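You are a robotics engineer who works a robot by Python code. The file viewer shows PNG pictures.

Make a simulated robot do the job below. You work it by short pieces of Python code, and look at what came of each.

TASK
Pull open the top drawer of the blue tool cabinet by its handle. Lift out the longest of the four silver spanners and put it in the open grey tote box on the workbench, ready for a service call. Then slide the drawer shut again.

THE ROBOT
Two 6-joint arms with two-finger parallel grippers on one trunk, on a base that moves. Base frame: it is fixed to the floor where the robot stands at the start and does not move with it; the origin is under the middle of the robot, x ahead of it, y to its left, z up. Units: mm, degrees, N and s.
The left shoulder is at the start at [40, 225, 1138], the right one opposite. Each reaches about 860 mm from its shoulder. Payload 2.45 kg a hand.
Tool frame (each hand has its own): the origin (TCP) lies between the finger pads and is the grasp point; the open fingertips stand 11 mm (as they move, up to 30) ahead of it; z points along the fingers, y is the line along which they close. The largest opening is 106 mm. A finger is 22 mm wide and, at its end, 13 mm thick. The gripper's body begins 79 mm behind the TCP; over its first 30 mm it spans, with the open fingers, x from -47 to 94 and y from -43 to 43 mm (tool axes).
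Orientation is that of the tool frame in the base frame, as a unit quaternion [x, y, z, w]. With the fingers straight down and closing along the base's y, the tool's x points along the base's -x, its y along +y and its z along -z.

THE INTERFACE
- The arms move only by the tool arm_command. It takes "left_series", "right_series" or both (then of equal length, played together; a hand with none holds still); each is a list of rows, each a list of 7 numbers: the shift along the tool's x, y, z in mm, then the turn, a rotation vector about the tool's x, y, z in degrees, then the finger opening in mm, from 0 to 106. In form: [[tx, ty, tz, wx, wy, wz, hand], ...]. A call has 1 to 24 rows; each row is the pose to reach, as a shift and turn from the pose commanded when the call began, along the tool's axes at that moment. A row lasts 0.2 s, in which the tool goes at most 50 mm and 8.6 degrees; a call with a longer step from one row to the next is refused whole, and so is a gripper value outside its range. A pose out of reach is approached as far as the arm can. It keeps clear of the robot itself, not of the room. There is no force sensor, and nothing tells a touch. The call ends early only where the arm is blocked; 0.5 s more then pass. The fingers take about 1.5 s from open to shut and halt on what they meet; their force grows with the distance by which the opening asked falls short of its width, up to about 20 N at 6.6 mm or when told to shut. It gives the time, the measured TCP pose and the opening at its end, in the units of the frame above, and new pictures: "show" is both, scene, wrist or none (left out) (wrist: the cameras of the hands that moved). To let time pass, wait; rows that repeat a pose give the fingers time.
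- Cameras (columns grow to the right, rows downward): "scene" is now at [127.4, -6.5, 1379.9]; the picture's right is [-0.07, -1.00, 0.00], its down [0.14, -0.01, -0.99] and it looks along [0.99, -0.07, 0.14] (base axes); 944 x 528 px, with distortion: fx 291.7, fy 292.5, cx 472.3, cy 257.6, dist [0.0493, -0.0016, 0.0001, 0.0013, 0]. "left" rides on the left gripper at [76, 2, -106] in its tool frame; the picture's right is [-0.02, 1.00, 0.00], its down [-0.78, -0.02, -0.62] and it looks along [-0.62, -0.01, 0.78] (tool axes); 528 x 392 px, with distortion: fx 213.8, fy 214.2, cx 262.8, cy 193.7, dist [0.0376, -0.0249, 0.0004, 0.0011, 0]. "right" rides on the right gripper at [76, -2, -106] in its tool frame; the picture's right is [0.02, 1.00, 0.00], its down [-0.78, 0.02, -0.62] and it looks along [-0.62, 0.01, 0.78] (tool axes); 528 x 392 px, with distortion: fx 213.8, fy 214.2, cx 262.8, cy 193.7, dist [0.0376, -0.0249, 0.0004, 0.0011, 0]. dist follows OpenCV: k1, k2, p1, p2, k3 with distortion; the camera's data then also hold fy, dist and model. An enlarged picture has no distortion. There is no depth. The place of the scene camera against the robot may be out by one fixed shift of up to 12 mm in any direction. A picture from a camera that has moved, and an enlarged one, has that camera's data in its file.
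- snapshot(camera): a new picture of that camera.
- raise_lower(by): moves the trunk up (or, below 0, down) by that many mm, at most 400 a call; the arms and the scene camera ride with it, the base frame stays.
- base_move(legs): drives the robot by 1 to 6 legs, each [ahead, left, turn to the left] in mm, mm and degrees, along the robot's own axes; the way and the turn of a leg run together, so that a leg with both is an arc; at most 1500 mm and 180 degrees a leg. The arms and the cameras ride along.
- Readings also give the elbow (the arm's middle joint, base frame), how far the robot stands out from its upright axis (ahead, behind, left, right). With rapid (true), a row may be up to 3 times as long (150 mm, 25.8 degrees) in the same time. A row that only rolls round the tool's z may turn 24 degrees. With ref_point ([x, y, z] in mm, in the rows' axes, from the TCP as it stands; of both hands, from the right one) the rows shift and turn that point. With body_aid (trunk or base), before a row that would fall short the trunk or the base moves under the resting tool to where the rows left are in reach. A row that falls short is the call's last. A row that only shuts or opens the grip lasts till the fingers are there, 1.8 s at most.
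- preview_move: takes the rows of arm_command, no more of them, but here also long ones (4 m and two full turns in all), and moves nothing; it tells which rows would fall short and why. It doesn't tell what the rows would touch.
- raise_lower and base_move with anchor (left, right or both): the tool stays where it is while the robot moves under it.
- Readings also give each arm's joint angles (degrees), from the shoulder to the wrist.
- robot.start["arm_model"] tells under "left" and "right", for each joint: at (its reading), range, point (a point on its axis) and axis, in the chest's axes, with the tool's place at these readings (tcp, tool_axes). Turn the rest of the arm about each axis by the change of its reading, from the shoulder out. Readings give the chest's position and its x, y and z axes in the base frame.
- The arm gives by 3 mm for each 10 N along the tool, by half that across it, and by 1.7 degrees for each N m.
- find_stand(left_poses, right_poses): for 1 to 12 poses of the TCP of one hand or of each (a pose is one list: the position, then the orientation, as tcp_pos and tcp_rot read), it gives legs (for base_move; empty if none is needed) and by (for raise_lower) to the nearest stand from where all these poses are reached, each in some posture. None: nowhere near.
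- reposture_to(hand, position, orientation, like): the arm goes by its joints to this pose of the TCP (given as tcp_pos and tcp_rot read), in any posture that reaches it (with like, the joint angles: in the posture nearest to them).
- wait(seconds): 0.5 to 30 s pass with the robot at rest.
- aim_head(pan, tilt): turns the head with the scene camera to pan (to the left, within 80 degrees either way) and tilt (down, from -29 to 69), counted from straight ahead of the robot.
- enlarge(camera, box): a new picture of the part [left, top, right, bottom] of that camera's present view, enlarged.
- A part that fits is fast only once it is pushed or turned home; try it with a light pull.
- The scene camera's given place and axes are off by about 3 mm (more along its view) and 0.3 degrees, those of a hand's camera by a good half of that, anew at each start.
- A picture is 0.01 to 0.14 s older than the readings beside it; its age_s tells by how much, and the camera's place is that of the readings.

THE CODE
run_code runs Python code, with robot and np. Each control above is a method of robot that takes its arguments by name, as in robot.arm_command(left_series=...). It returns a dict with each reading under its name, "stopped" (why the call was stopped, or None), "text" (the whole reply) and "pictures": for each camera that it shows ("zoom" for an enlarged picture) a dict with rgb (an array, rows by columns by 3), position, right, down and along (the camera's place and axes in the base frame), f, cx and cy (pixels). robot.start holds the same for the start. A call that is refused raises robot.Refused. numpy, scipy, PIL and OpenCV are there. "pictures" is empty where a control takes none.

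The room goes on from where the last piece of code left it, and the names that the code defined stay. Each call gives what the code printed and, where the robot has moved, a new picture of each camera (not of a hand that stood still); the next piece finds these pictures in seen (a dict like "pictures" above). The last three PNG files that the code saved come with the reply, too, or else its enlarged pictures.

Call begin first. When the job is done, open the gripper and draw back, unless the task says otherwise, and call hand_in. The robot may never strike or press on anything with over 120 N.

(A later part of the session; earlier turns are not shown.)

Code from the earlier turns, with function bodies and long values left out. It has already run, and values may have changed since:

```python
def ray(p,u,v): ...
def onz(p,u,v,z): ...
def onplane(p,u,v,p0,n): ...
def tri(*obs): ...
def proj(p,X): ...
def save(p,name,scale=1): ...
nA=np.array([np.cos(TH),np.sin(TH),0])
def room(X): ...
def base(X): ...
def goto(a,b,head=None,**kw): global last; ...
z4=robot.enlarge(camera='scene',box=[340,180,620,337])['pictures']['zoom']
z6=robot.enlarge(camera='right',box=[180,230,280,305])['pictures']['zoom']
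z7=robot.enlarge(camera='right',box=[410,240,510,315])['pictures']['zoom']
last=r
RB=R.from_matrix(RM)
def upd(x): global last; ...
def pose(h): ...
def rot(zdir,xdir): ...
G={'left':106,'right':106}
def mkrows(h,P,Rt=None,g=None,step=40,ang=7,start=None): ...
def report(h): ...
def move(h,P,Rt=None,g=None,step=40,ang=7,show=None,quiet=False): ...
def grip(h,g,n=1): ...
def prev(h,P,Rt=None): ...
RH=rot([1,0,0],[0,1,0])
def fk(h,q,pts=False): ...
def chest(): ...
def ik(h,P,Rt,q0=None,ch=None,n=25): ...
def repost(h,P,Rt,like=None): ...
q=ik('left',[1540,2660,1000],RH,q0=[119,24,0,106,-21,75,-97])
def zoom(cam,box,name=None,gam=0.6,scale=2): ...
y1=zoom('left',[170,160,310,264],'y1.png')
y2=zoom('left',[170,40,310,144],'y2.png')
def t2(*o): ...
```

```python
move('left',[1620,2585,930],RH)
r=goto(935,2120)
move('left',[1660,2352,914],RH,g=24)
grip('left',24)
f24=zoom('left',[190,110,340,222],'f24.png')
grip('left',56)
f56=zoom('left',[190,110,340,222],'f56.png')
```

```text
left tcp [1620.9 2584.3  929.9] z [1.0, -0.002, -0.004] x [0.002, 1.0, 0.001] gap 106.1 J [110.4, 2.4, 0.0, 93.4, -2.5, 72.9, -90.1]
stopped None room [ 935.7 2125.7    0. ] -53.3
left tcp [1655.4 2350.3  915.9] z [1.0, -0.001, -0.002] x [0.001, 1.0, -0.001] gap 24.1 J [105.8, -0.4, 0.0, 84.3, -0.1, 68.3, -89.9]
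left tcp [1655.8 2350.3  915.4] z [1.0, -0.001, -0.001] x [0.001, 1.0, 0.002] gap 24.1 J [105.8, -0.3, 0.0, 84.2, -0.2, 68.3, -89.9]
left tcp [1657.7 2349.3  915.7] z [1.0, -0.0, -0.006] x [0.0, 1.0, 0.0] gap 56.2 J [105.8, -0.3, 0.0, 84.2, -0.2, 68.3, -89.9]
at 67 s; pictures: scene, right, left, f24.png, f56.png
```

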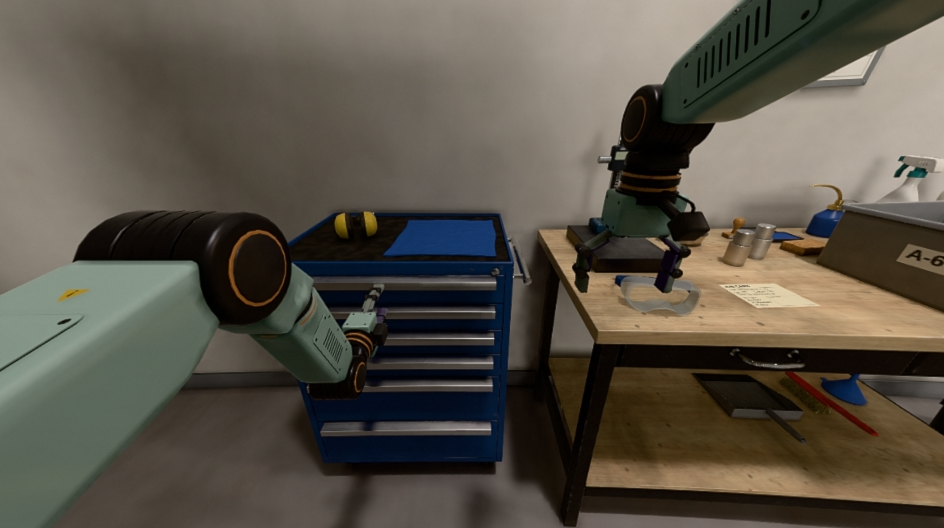

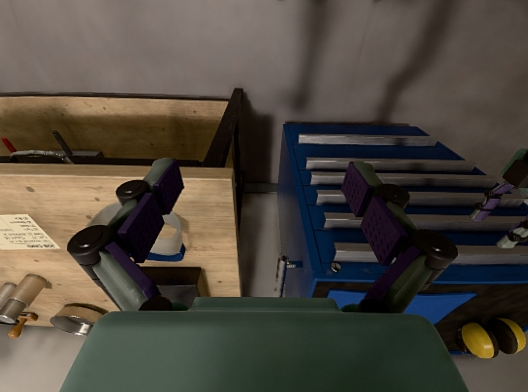

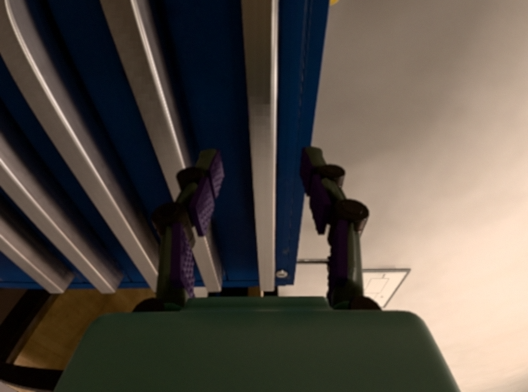

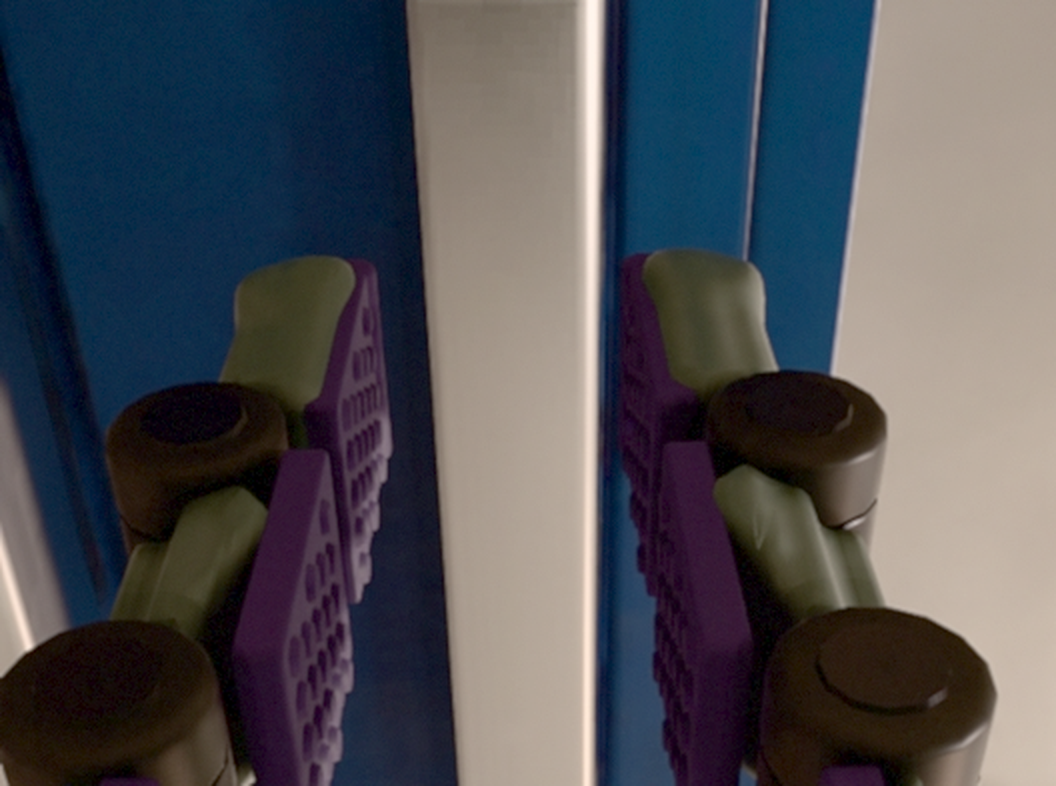

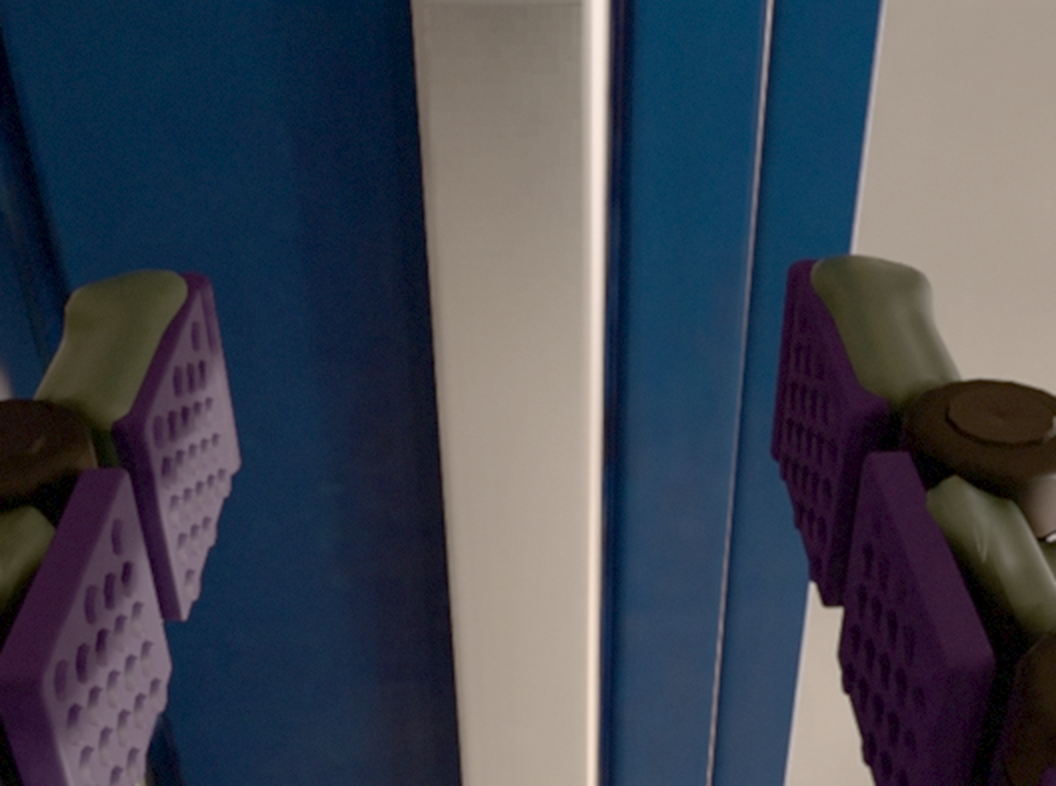

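```python
def toolray(h,p,u,v):
    o,d=ray(p,u,v);P,Q=pose(h);return Q.inv().apply(room(o)-P),Q.inv().apply(room(d))
def tool_on(h,p,u,v,ax,val):
    o,d=toolray(h,p,u,v);return o+d*(val-o[ax])/d[ax]
for (u,v),x in (((212,277),11),((240,465),-11),((790,264),11),((773,452),-11),((130,422),11),((187,617),-11)):
    print(56,tool_on('left',f56,u/2,v/2,0,x))
fx=dict(f56);fx.update(f=f24['f'],cx=f24['cx'],cy=f24['cy'])
for (u,v),x in (((374,264),11),((392,447),-11),((624,259),11),((330,405),11)):
    print(24,tool_on('left',fx,u/2,v/2,0,x))
for u,v in ((412,10),(461,780),(606,10),(597,780)):
    print(room(onplane(f56,u/2,v/2,base([1741,0,0]),nA)))
```

```text
56 [ 11.  -29.7  25.1]
56 [-11.  -30.1  25.5]
56 [11.  25.8 25. ]
56 [-11.   26.2  25.8]
56 [ 11.  -32.6  -0.9]
56 [-11.  -31.5   0.3]
24 [ 11.  -14.2  27.1]
24 [-11.  -14.2  28.4]
24 [11.  10.  26.9]
24 [ 11.  -16.2   1. ]
[1741.  2366.8  902.4]
[1741.  2231.3  902.4]
[1741.  2366.2  926.4]
[1741.  2230.8  926.8]
at 67 s; pictures: none, as the robot has not moved
```

```python
move('left',[1700,2352,916],RH,g=54,step=25)
move('left',[1737,2352,916],RH,g=54,step=12)
g1=zoom('left',[170,100,360,242],'g1.png')
```

```text
left tcp [1699.9 2355.4  916.6] z [1.0, 0.004, 0.001] x [-0.004, 1.0, -0.0] gap 53.6 J [101.5, 0.3, 0.0, 71.7, -0.8, 60.3, -89.7]
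left tcp [1738.6 2350.5  913.6] z [1.0, 0.001, 0.001] x [-0.001, 1.0, 0.003] gap 53.6 J [95.9, -0.3, 0.0, 57.3, -0.2, 51.5, -89.9]
at 70 s; pictures: scene, left, g1.png
```

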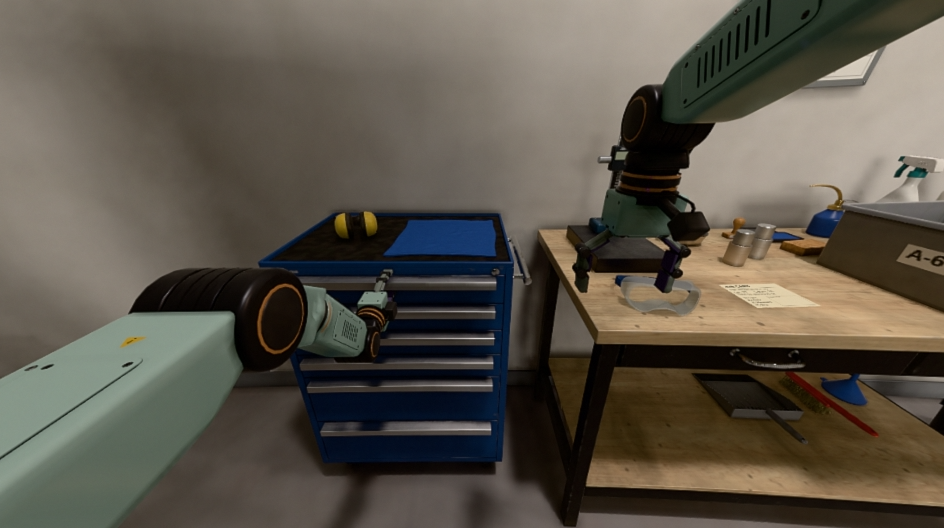

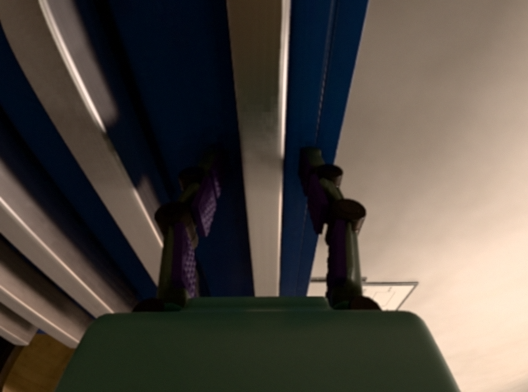

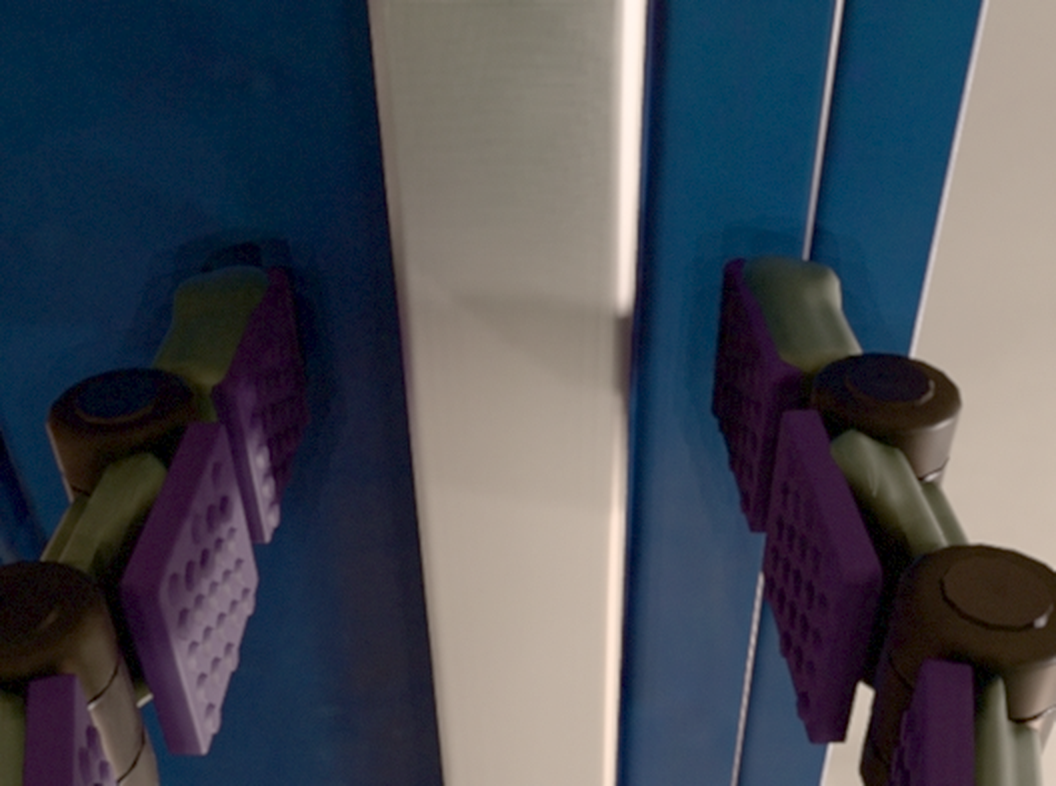

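```python
def rel(h,d,n=1,g=None,w=(0,0,0),hold=0):
    # shift d given in room axes, from the commanded pose
    if g is not None: G[h]=g
    Q=pose(h)[1];dl=Q.inv().apply(np.array(d,float));wl=Q.inv().apply(np.array(w,float))
    rows=[[*map(float,dl*(i/n)),*map(float,wl*(i/n)),float(G[h])] for i in range(1,n+1)]
    rows+=rows[-1:]*hold
    x=upd(robot.arm_command(**{h+'_series':rows}));report(h);return x
grip('left',0,2)
g2=zoom('left',[170,100,360,242],'g2.png')
rel('left',[-30,0,0],n=6)
g3=zoom('left',[170,100,360,242],'g3.png')
```

```text
left tcp [1739.3 2351.6  916.4] z [1.0, -0.002, 0.017] x [0.002, 1.0, 0.001] gap 23.0 J [95.4, -0.1, 0.0, 56.7, -0.7, 52.3, -89.6]
left tcp [1712.5 2350.9  916.6] z [1.0, -0.002, 0.015] x [0.002, 1.0, 0.001] gap 22.8 J [99.7, -0.1, 0.0, 67.5, -0.8, 58.8, -89.6]
at 73 s; pictures: scene, left, g2.png, g3.png
```

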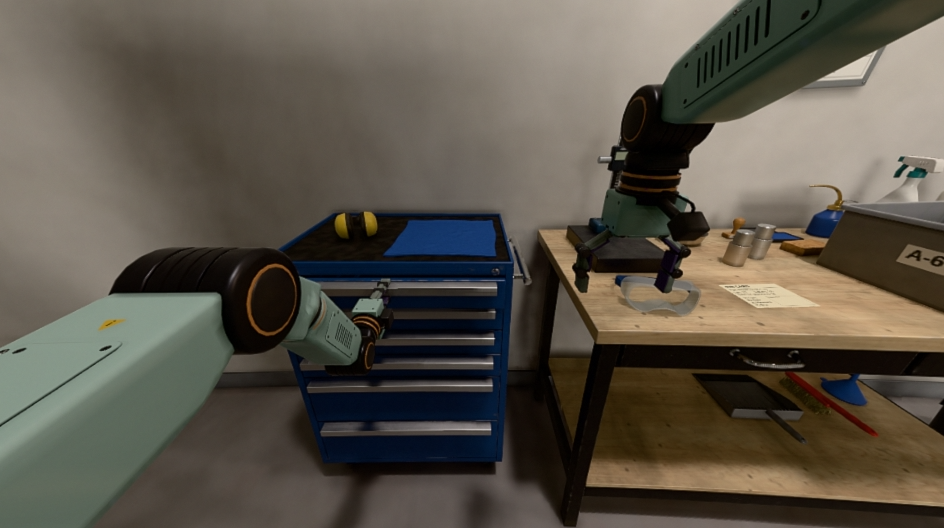

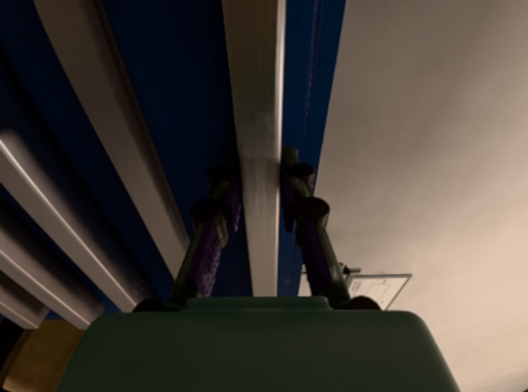

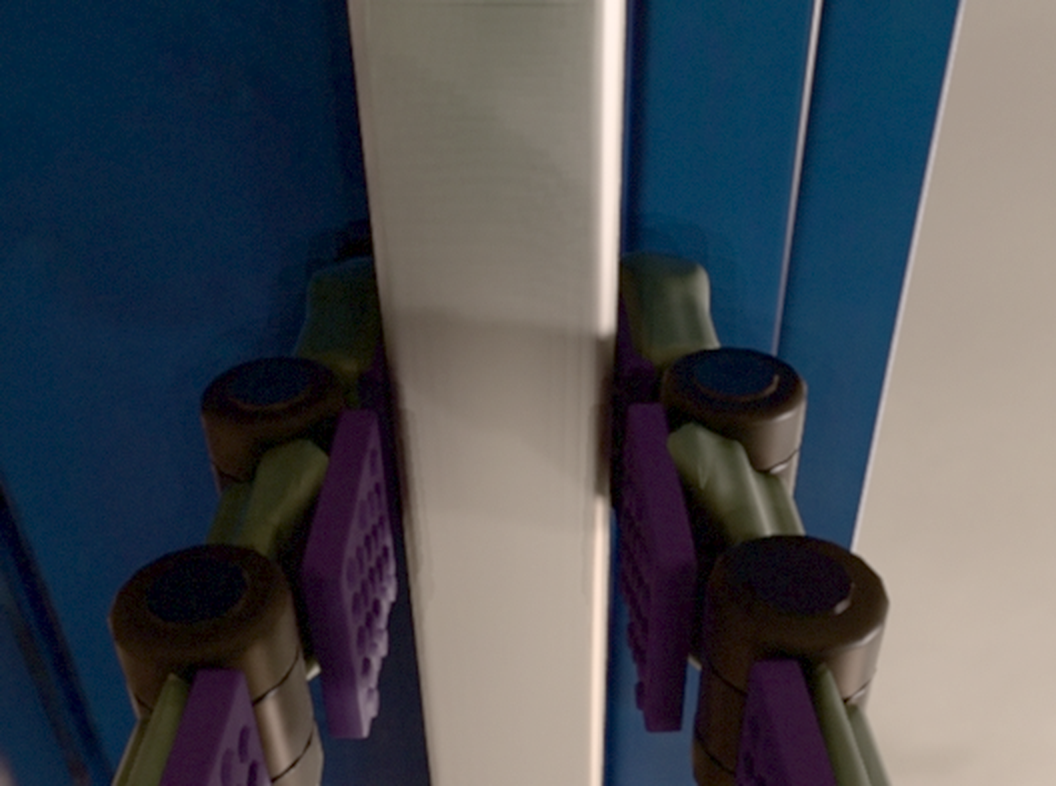

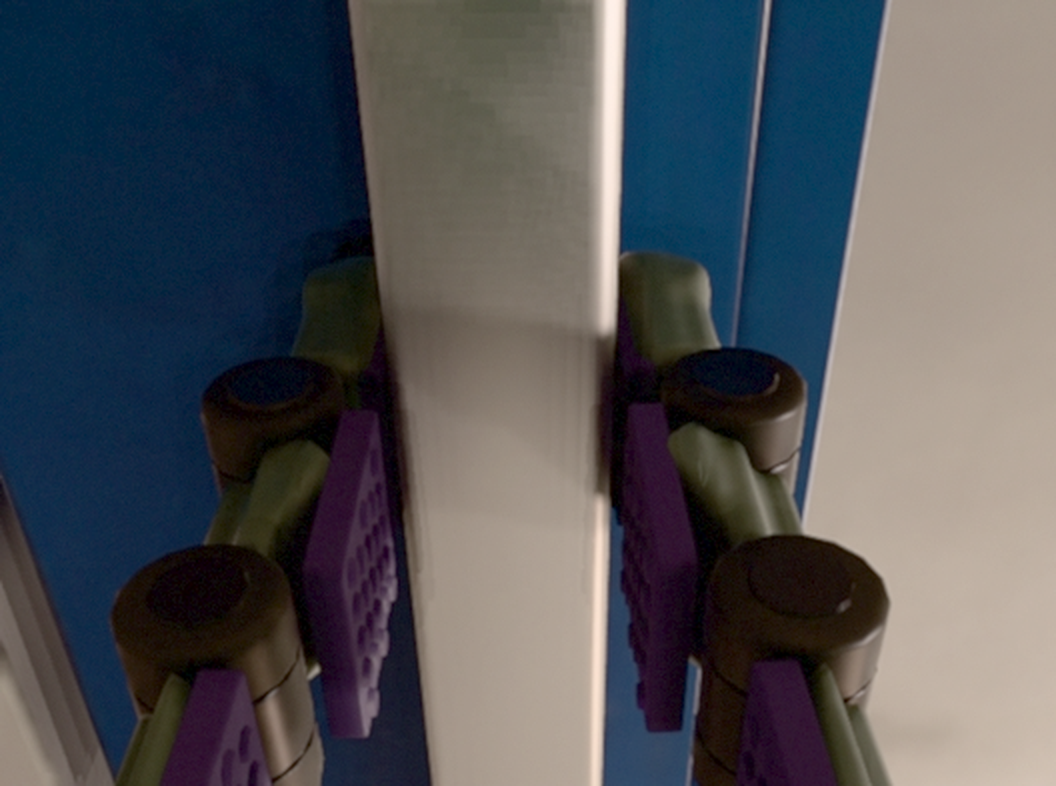

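```python
rows=[[0,0,-200*(1-np.cos(np.pi*i/20))/2,0,0,0,0] for i in range(1,21)]
rows=[[float(a) for a in r_] for r_ in rows]
print(robot.preview_move(left_series=rows)['text'])
upd(robot.arm_command(left_series=rows));report('left')
```

```text
every row is in reach
left tcp [1510.4 2351.   916.1] z [1.0, -0.005, 0.019] x [0.005, 1.0, -0.0] gap 22.8 J [111.3, 0.3, 0.0, 116.0, -1.1, 95.8, -90.2]
at 77 s; pictures: scene, left
```

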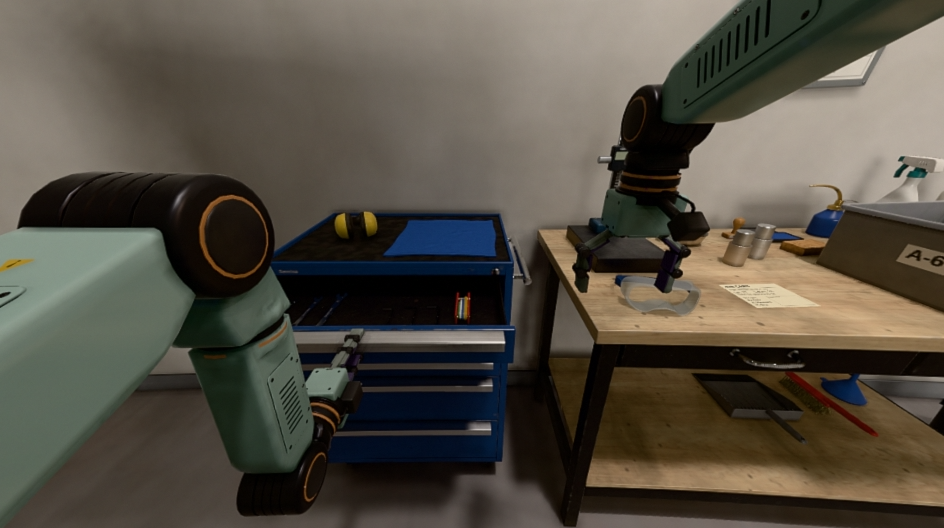

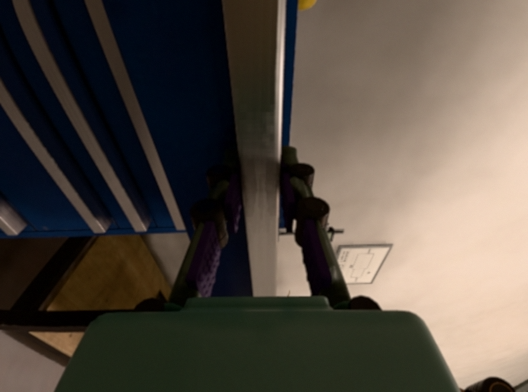

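```python
rows=[[0,0,float(-70*i/12),0,0,0,0] for i in range(1,13)]
t=robot.preview_move(left_series=rows)['text'];print(t)
if 'every row' in t:
    upd(robot.arm_command(left_series=rows));report('left')
d1=zoom('scene',[250,260,530,417],'d1.png',scale=1)
```

```text
every row is in reach
left tcp [1440.  2352.1  916.1] z [1.0, -0.008, 0.023] x [0.008, 1.0, -0.002] gap 22.8 J [109.8, 1.0, 0.0, 127.7, -2.0, 109.1, -90.9]
at 80 s; pictures: scene, left, d1.png
```

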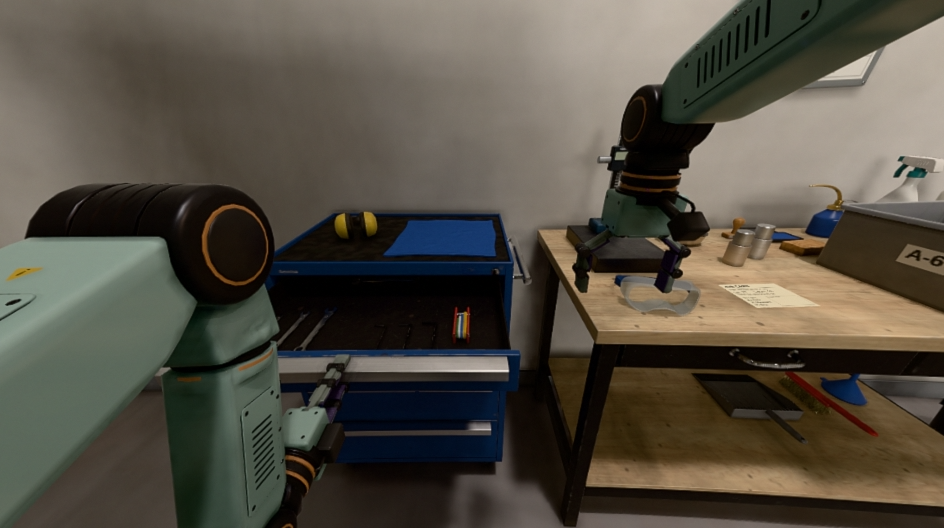

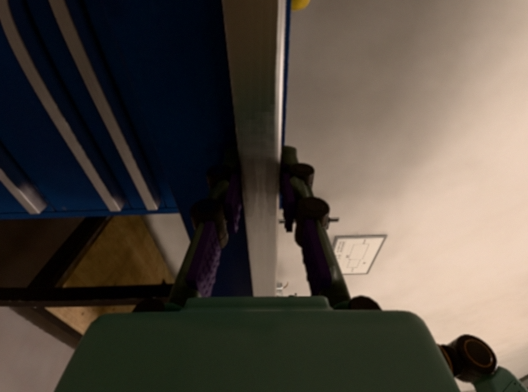

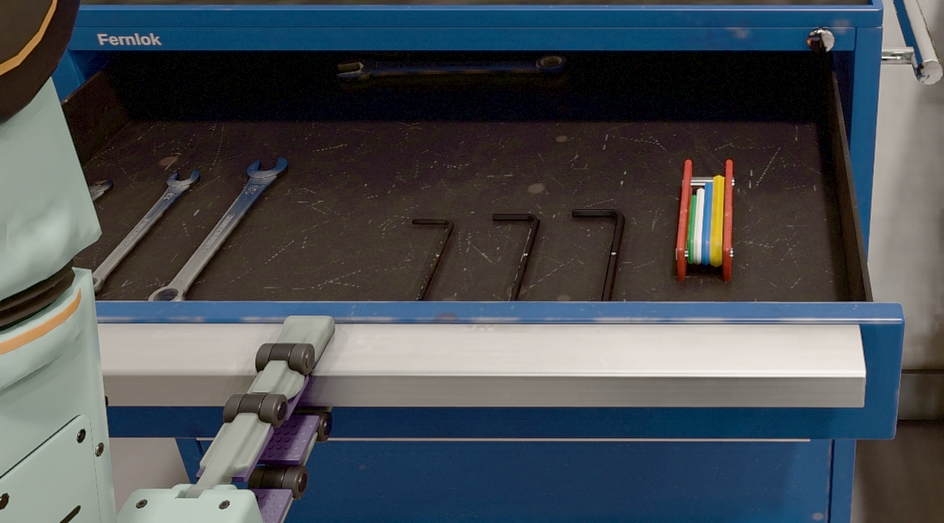

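```python
for z in (850,860,870):
    print(z,[room(onz(d1,u,v,z)) for u,v in ((337,72),(566,64),(272,158),(160,301),(130,122),(815,124))])
print(room(onplane(d1,903,320,base([1473,0,0]),nA)),room(onplane(d1,895,438,base([1473,0,0]),nA)))
d2=zoom('scene',[330,268,440,300],'d2.png',gam=.4,scale=1)
upd(robot.base_move(legs=[[-130,0,0]],anchor='left'));report('left');print(last['text'])
```

```text
850 [array([1895.8, 2518.6,  850. ]), array([1912.9, 2301.7,  850. ]), array([1752.2, 2518.1,  850. ]), array([1584.4, 2520.1,  850. ]), array([1806.2, 2666.9,  850. ]), array([1807.1, 2065.7,  850. ])]
860 [array([1878.2, 2510.3,  860. ]), array([1895. , 2297.9,  860. ]), array([1737.7, 2509.7,  860. ]), array([1573.5, 2511.6,  860. ]), array([1790.6, 2655.4,  860. ]), array([1791.5, 2066.9,  860. ])]
870 [array([1860.7, 2501.9,  870. ]), array([1877.1, 2294.1,  870. ]), array([1723.2, 2501.3,  870. ]), array([1562.6, 2503.2,  870. ]), array([1774.9, 2643.8,  870. ]), array([1775.8, 2068.1,  870. ])]
[1473.  2041.5  941.5] [1473.  2040.1  854.2]
left tcp [1439.6 2351.1  915.8] z [1.0, -0.006, 0.02] x [0.006, 1.0, 0.001] gap 22.8 J [110.1, 0.6, 0.0, 104.6, -1.4, 85.6, -90.1]
clock: 83.8
left_tcp_pos: [2747.5, 226.9, 915.8]
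left_tcp_rot: [0.666, 0.215, 0.22, 0.679]
left_finger_gap: 22.8
left_joint angles: [110.1, 0.6, 0.0, 104.6, -1.4, 85.6, -90.1]
left_elbow: [2589.7, 449.6, 1221.6]
right_tcp_pos: [2314.1, 55.6, 1095.6]
right_tcp_rot: [0.448, 0.894, 0.0, 0.001]
right_finger_gap: 105.9
right_joint angles: [153.2, 0.0, 0.0, 87.7, 0.0, -65.4, 0.0]
right_elbow: [2138.1, 294.9, 1413.8]
trunk travel left (down, up): [-250.0, 255.0]
robot x, y, heading: [2186.6, 599.6, -53.3]
stands out: [663.0, 328.0, 389.0, 390.0]
chest position: [2188.9, 601.2, 1138.1]
chest axes: [[0.5966, -0.8025, 0.0006], [0.8025, 0.5966, 0.0], [-0.0004, 0.0005, 1.0]]
head pan, tilt: [-0.1, 25.0]
at 84 s; pictures: scene, right, d2.png
```

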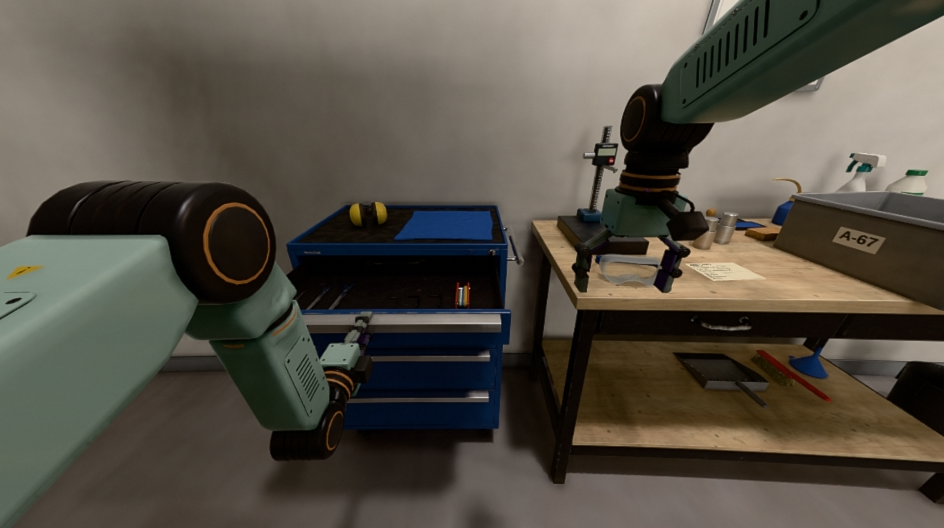

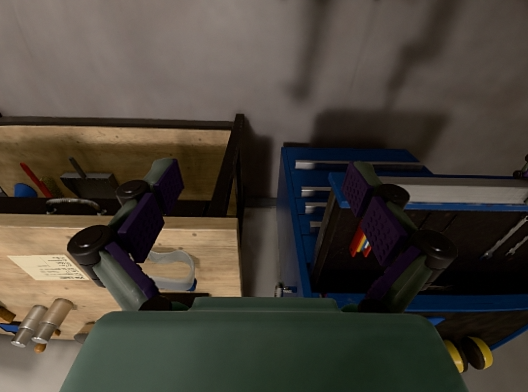

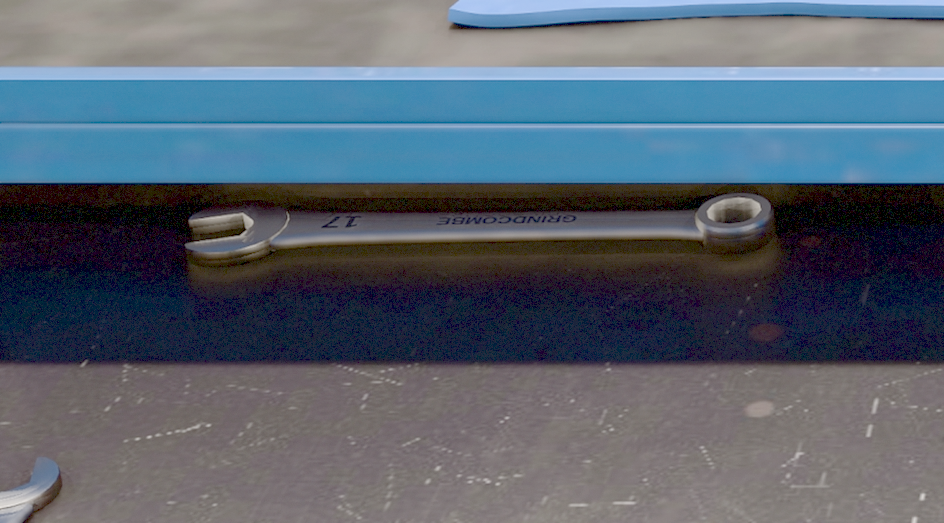

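```python
def pull(d,n):
    a0=pose('left')[0][0]
    upd(robot.arm_command(left_series=[[0,0,float(-d*i/n),0,0,0,0] for i in range(1,n+1)]))
    a1=pose('left')[0][0];print('asked',d,'got',round(a0-a1,1),'a',round(a1,1),'gap',last['left_finger_gap'],last['left_joint angles']);return a0-a1
for k in range(6):
    got=pull(20,4)
    if got<16.5 or last['left_finger_gap']<20 or last['stopped']: break
g4=zoom('left',[170,100,360,242],'g4.png')
d3=zoom('scene',[250,230,530,387],'d3.png',scale=1)
```

```text
asked 20 got 19.0 a 1420.6 gap 22.8 [110.6, 0.7, 0.0, 108.5, -1.5, 89.3, -90.2]
asked 20 got 19.9 a 1400.7 gap 22.8 [110.8, 0.8, 0.0, 112.2, -1.6, 92.8, -90.3]
asked 20 got 18.3 a 1382.4 gap 22.8 [111.0, 1.0, 0.0, 115.8, -1.8, 96.2, -90.5]
asked 20 got 18.0 a 1364.4 gap 22.8 [111.0, 1.1, 0.0, 119.2, -2.1, 99.8, -90.7]
asked 20 got 14.0 a 1350.4 gap 23.5 [110.7, 0.9, 0.0, 121.6, -1.6, 102.7, -90.6]
at 90 s; pictures: scene, left, g4.png, d3.png
```

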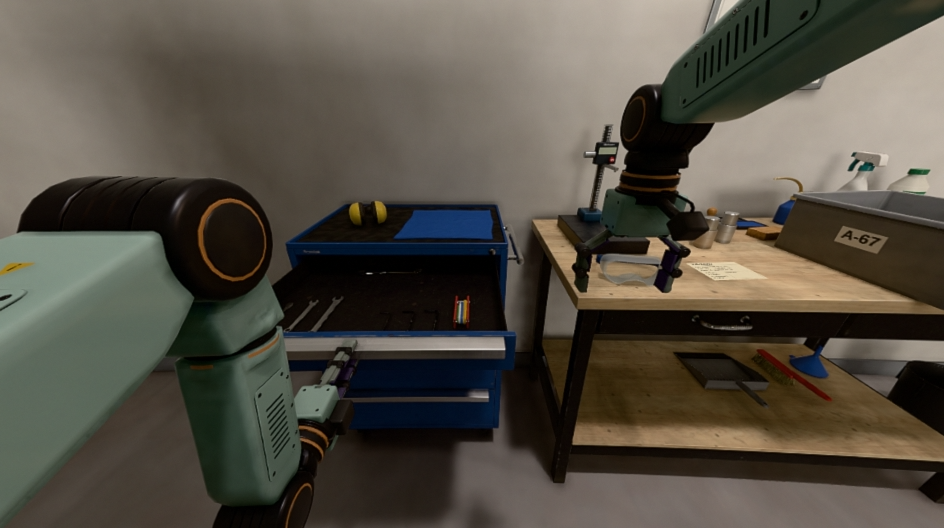

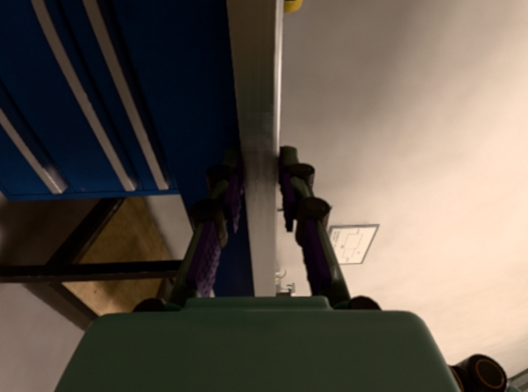

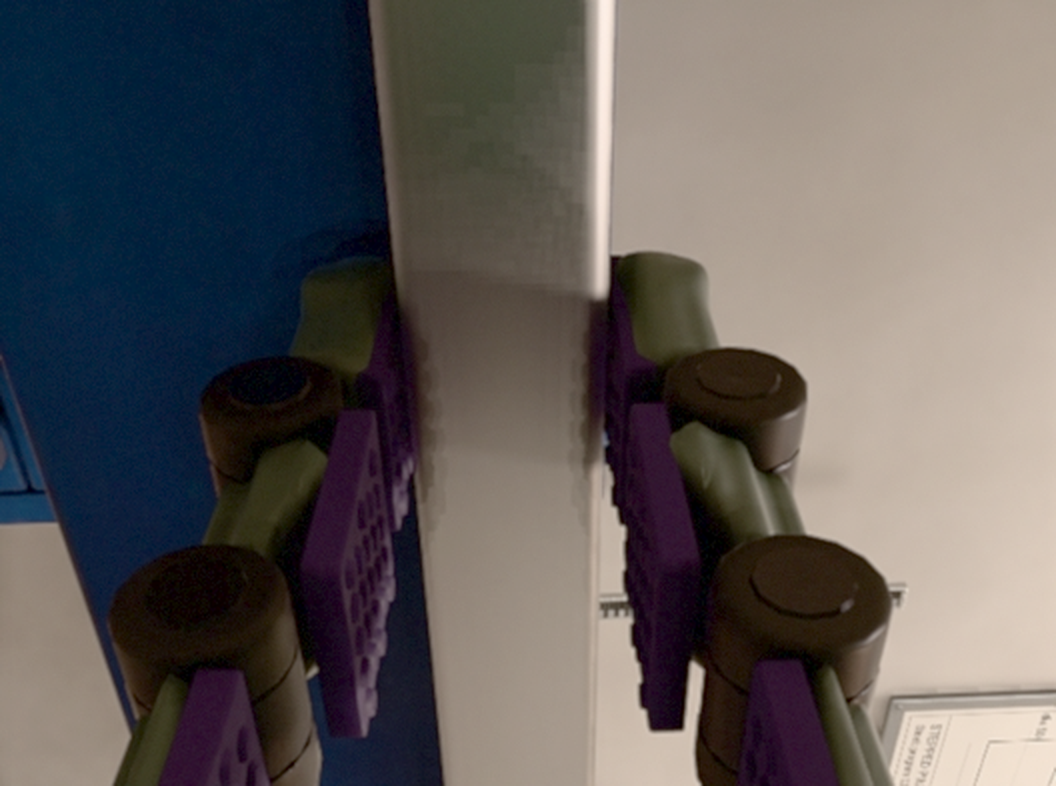

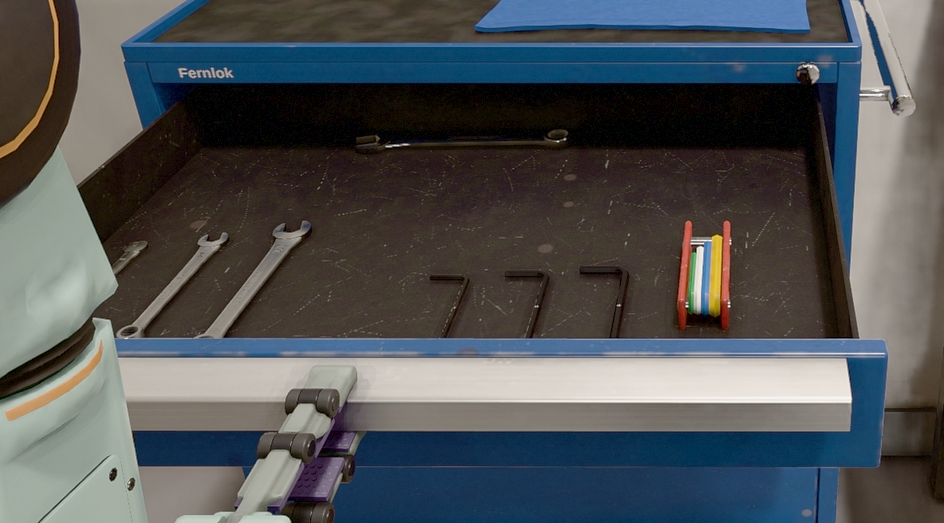

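```python
upd(robot.arm_command(left_series=[[0,0,3,0,0,0,0],[0,0,6,0,0,0,0]]));report('left')
grip('left',60)
g5=robot.snapshot(camera='left')['pictures']['left']
upd(robot.base_move(legs=[[-70,0,0]]));report('left')
print(room([*last['robot x, y, heading'][:2],0]))
move('left',[1340,2370,1060],RH)
```

```text
left tcp [1350.4 2351.   915.4] z [1.0, -0.005, 0.03] x [0.005, 1.0, 0.002] gap 23.5 J [110.6, 1.0, 0.0, 121.2, -1.8, 102.3, -90.7]
left tcp [1346.9 2351.8  913.2] z [1.0, -0.006, 0.02] x [0.006, 1.0, 0.001] gap 60.1 J [110.6, 1.2, 0.0, 121.9, -1.9, 102.5, -90.8]
left tcp [1275.7 2350.2  913.6] z [1.0, -0.005, 0.02] x [0.005, 1.0, 0.002] gap 60.1 J [110.5, 1.2, 0.0, 121.9, -1.9, 102.5, -90.8]
[ 740.1 2120.4    0. ]
left tcp [1342.4 2371.2 1058.7] z [1.0, -0.002, 0.001] x [0.002, 1.0, -0.0] gap 60.1 J [137.6, 7.5, 0.0, 123.3, -5.9, 75.7, -94.0]
at 96 s; pictures: scene, right, left
```

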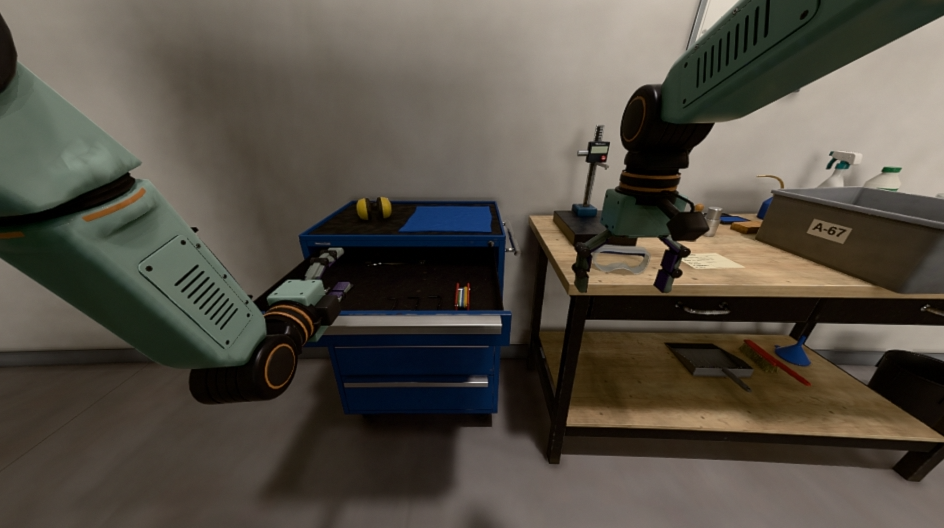

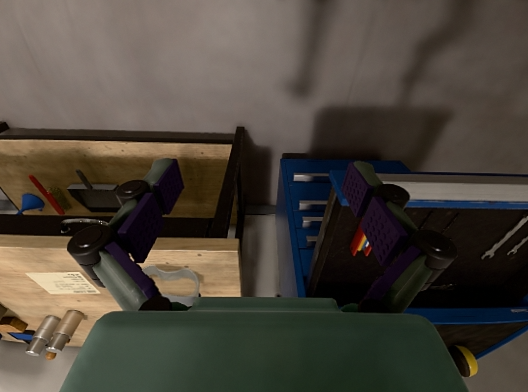

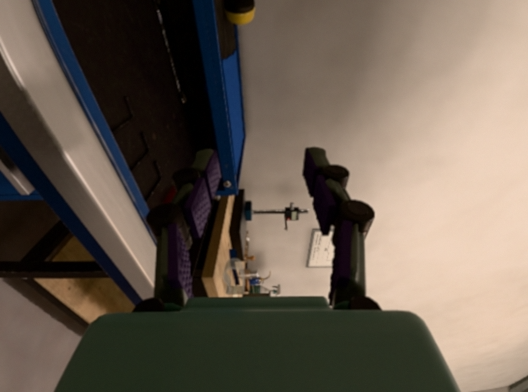

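```python
move('left',[1330,2400,1100],RH)
goto(750,2540)
goto(980,2540)
upd(robot.aim_head(pan=0,tilt=40))
report('right');report('left')
```

```text
left tcp [1327.1 2401.  1101.5] z [1.0, -0.004, -0.004] x [0.004, 1.0, 0.003] gap 60.1 J [147.2, 19.3, 0.0, 126.9, -11.7, 68.3, -102.1]
stopped None room [ 752.7 2533.3    0. ] -54.2
stopped None room [ 979.3 2541.3    0. ] -54.1
right tcp [1487.7 2312.  1094.3] z [0.0, 0.0, -1.0] x [-1.0, 0.006, 0.0] gap 105.9 J [153.2, 0.0, 0.0, 87.9, 0.0, -65.3, 0.0]
left tcp [1569.7 2812.5 1102.1] z [1.0, -0.016, -0.0] x [0.016, 1.0, -0.001] gap 60.1 J [147.2, 19.2, 0.0, 127.0, -11.5, 68.5, -102.0]
at 111 s; pictures: scene, right, left
```

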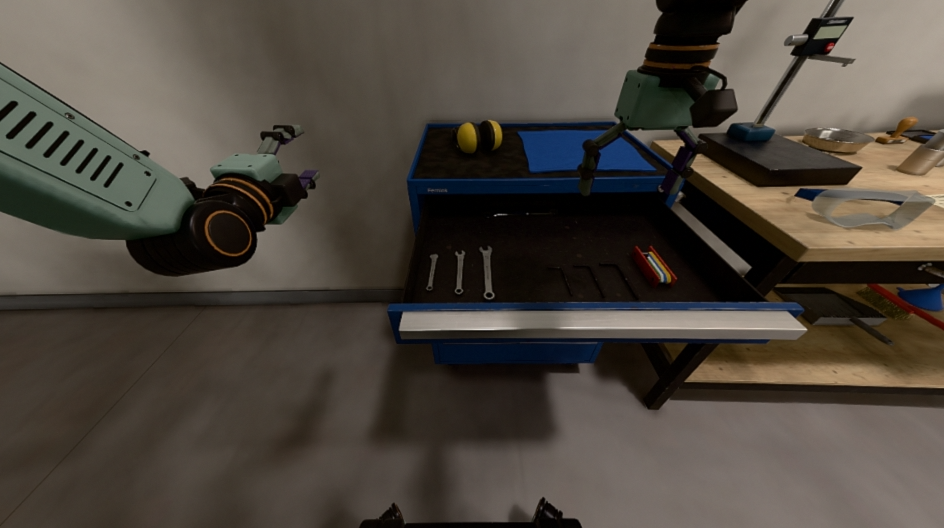

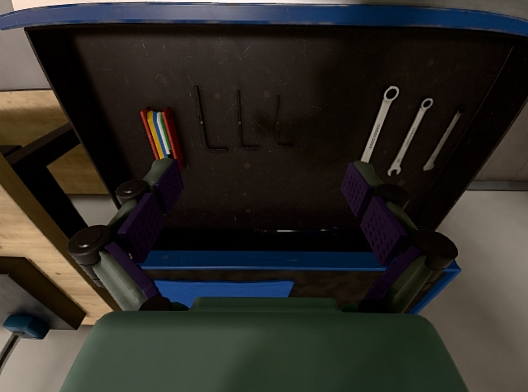

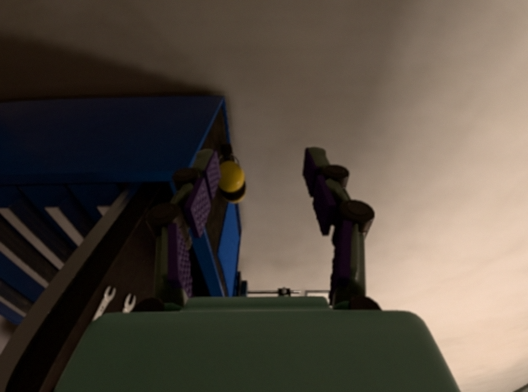

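```python
RD=rot([0,0,-1],[-1,0,0])
e0=zoom('scene',[410,195,570,310],'e0.png',gam=.5,scale=1)
e1=zoom('right',[230,180,370,284],'e1.png',gam=.45)
e1b=zoom('right',[330,70,490,190],'e1b.png',gam=.6)
```

```text
at 111 s; pictures: e0.png, e1.png, e1b.png
```

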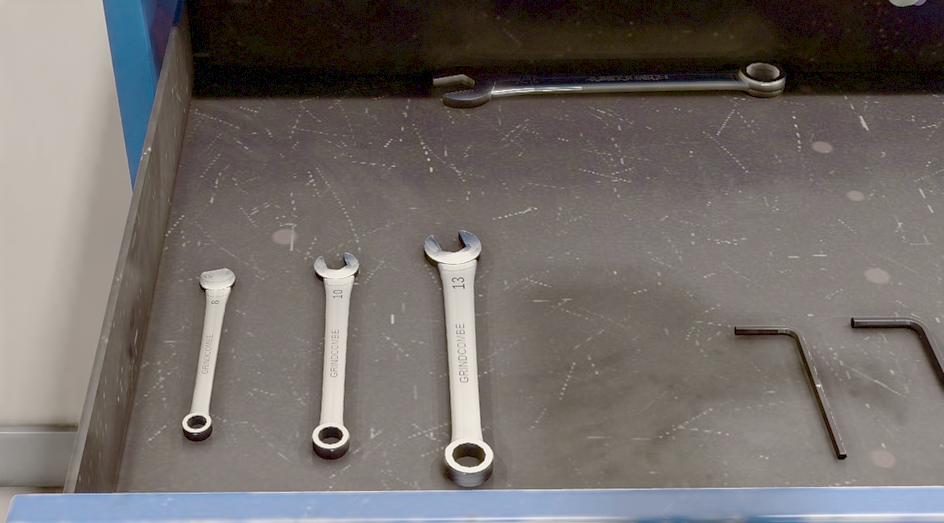

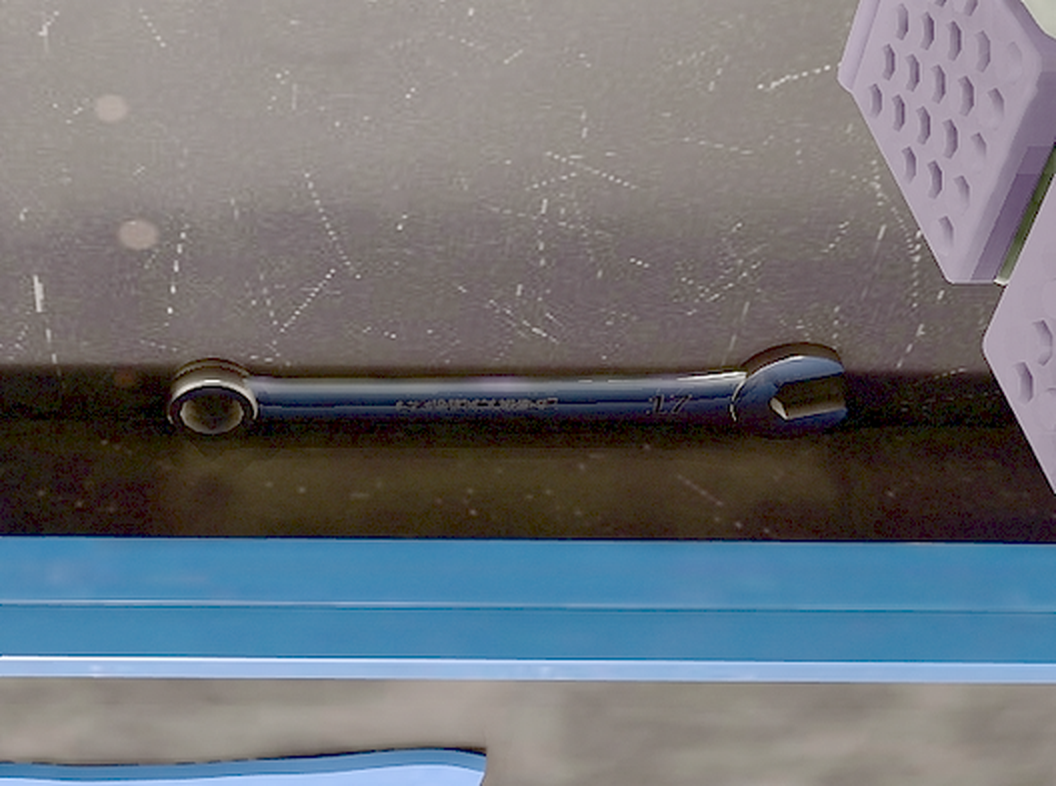

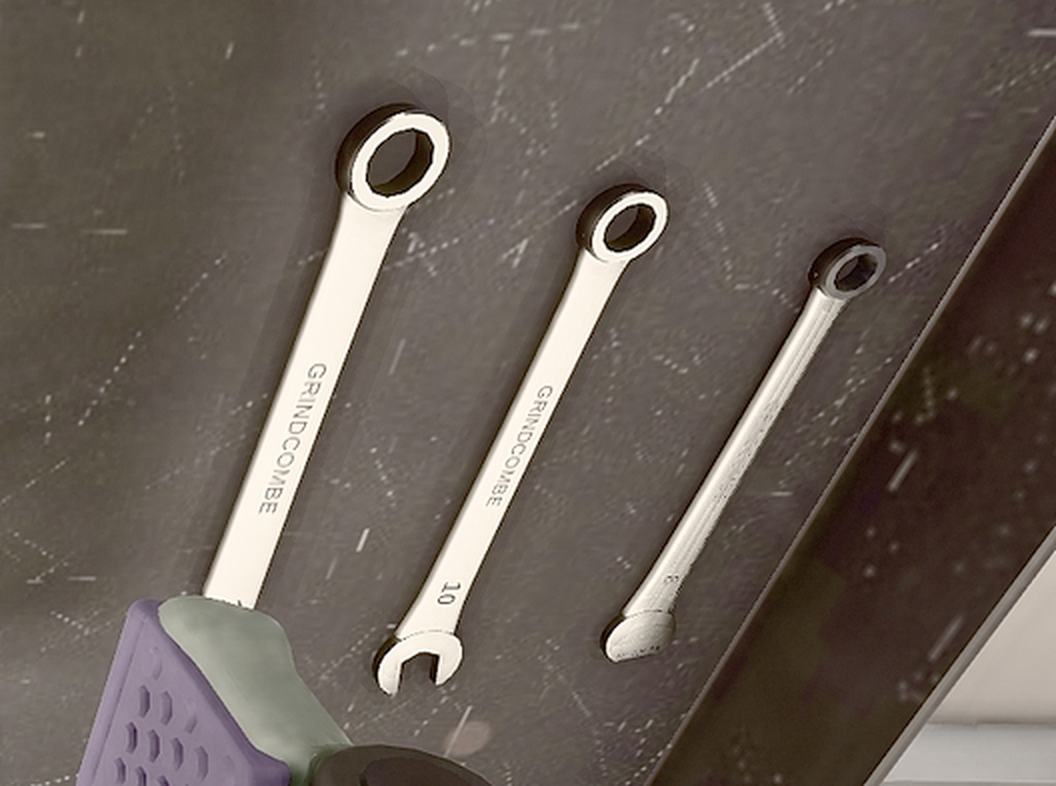

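```python
move('right',[1520,2440,1030],RD)
e2=zoom('right',[150,170,330,304],'e2.png',gam=.45)
e2b=zoom('right',[270,30,490,194],'e2b.png',gam=.6)
```

```text
right tcp [1512.2 2407.7 1045.8] z [0.0, 0.0, -1.0] x [-1.0, 0.006, 0.0] gap 105.9 J [145.9, -14.1, 0.0, 83.2, 13.0, -62.5, 2.0]
at 112 s; pictures: scene, right, e2.png, e2b.png
```

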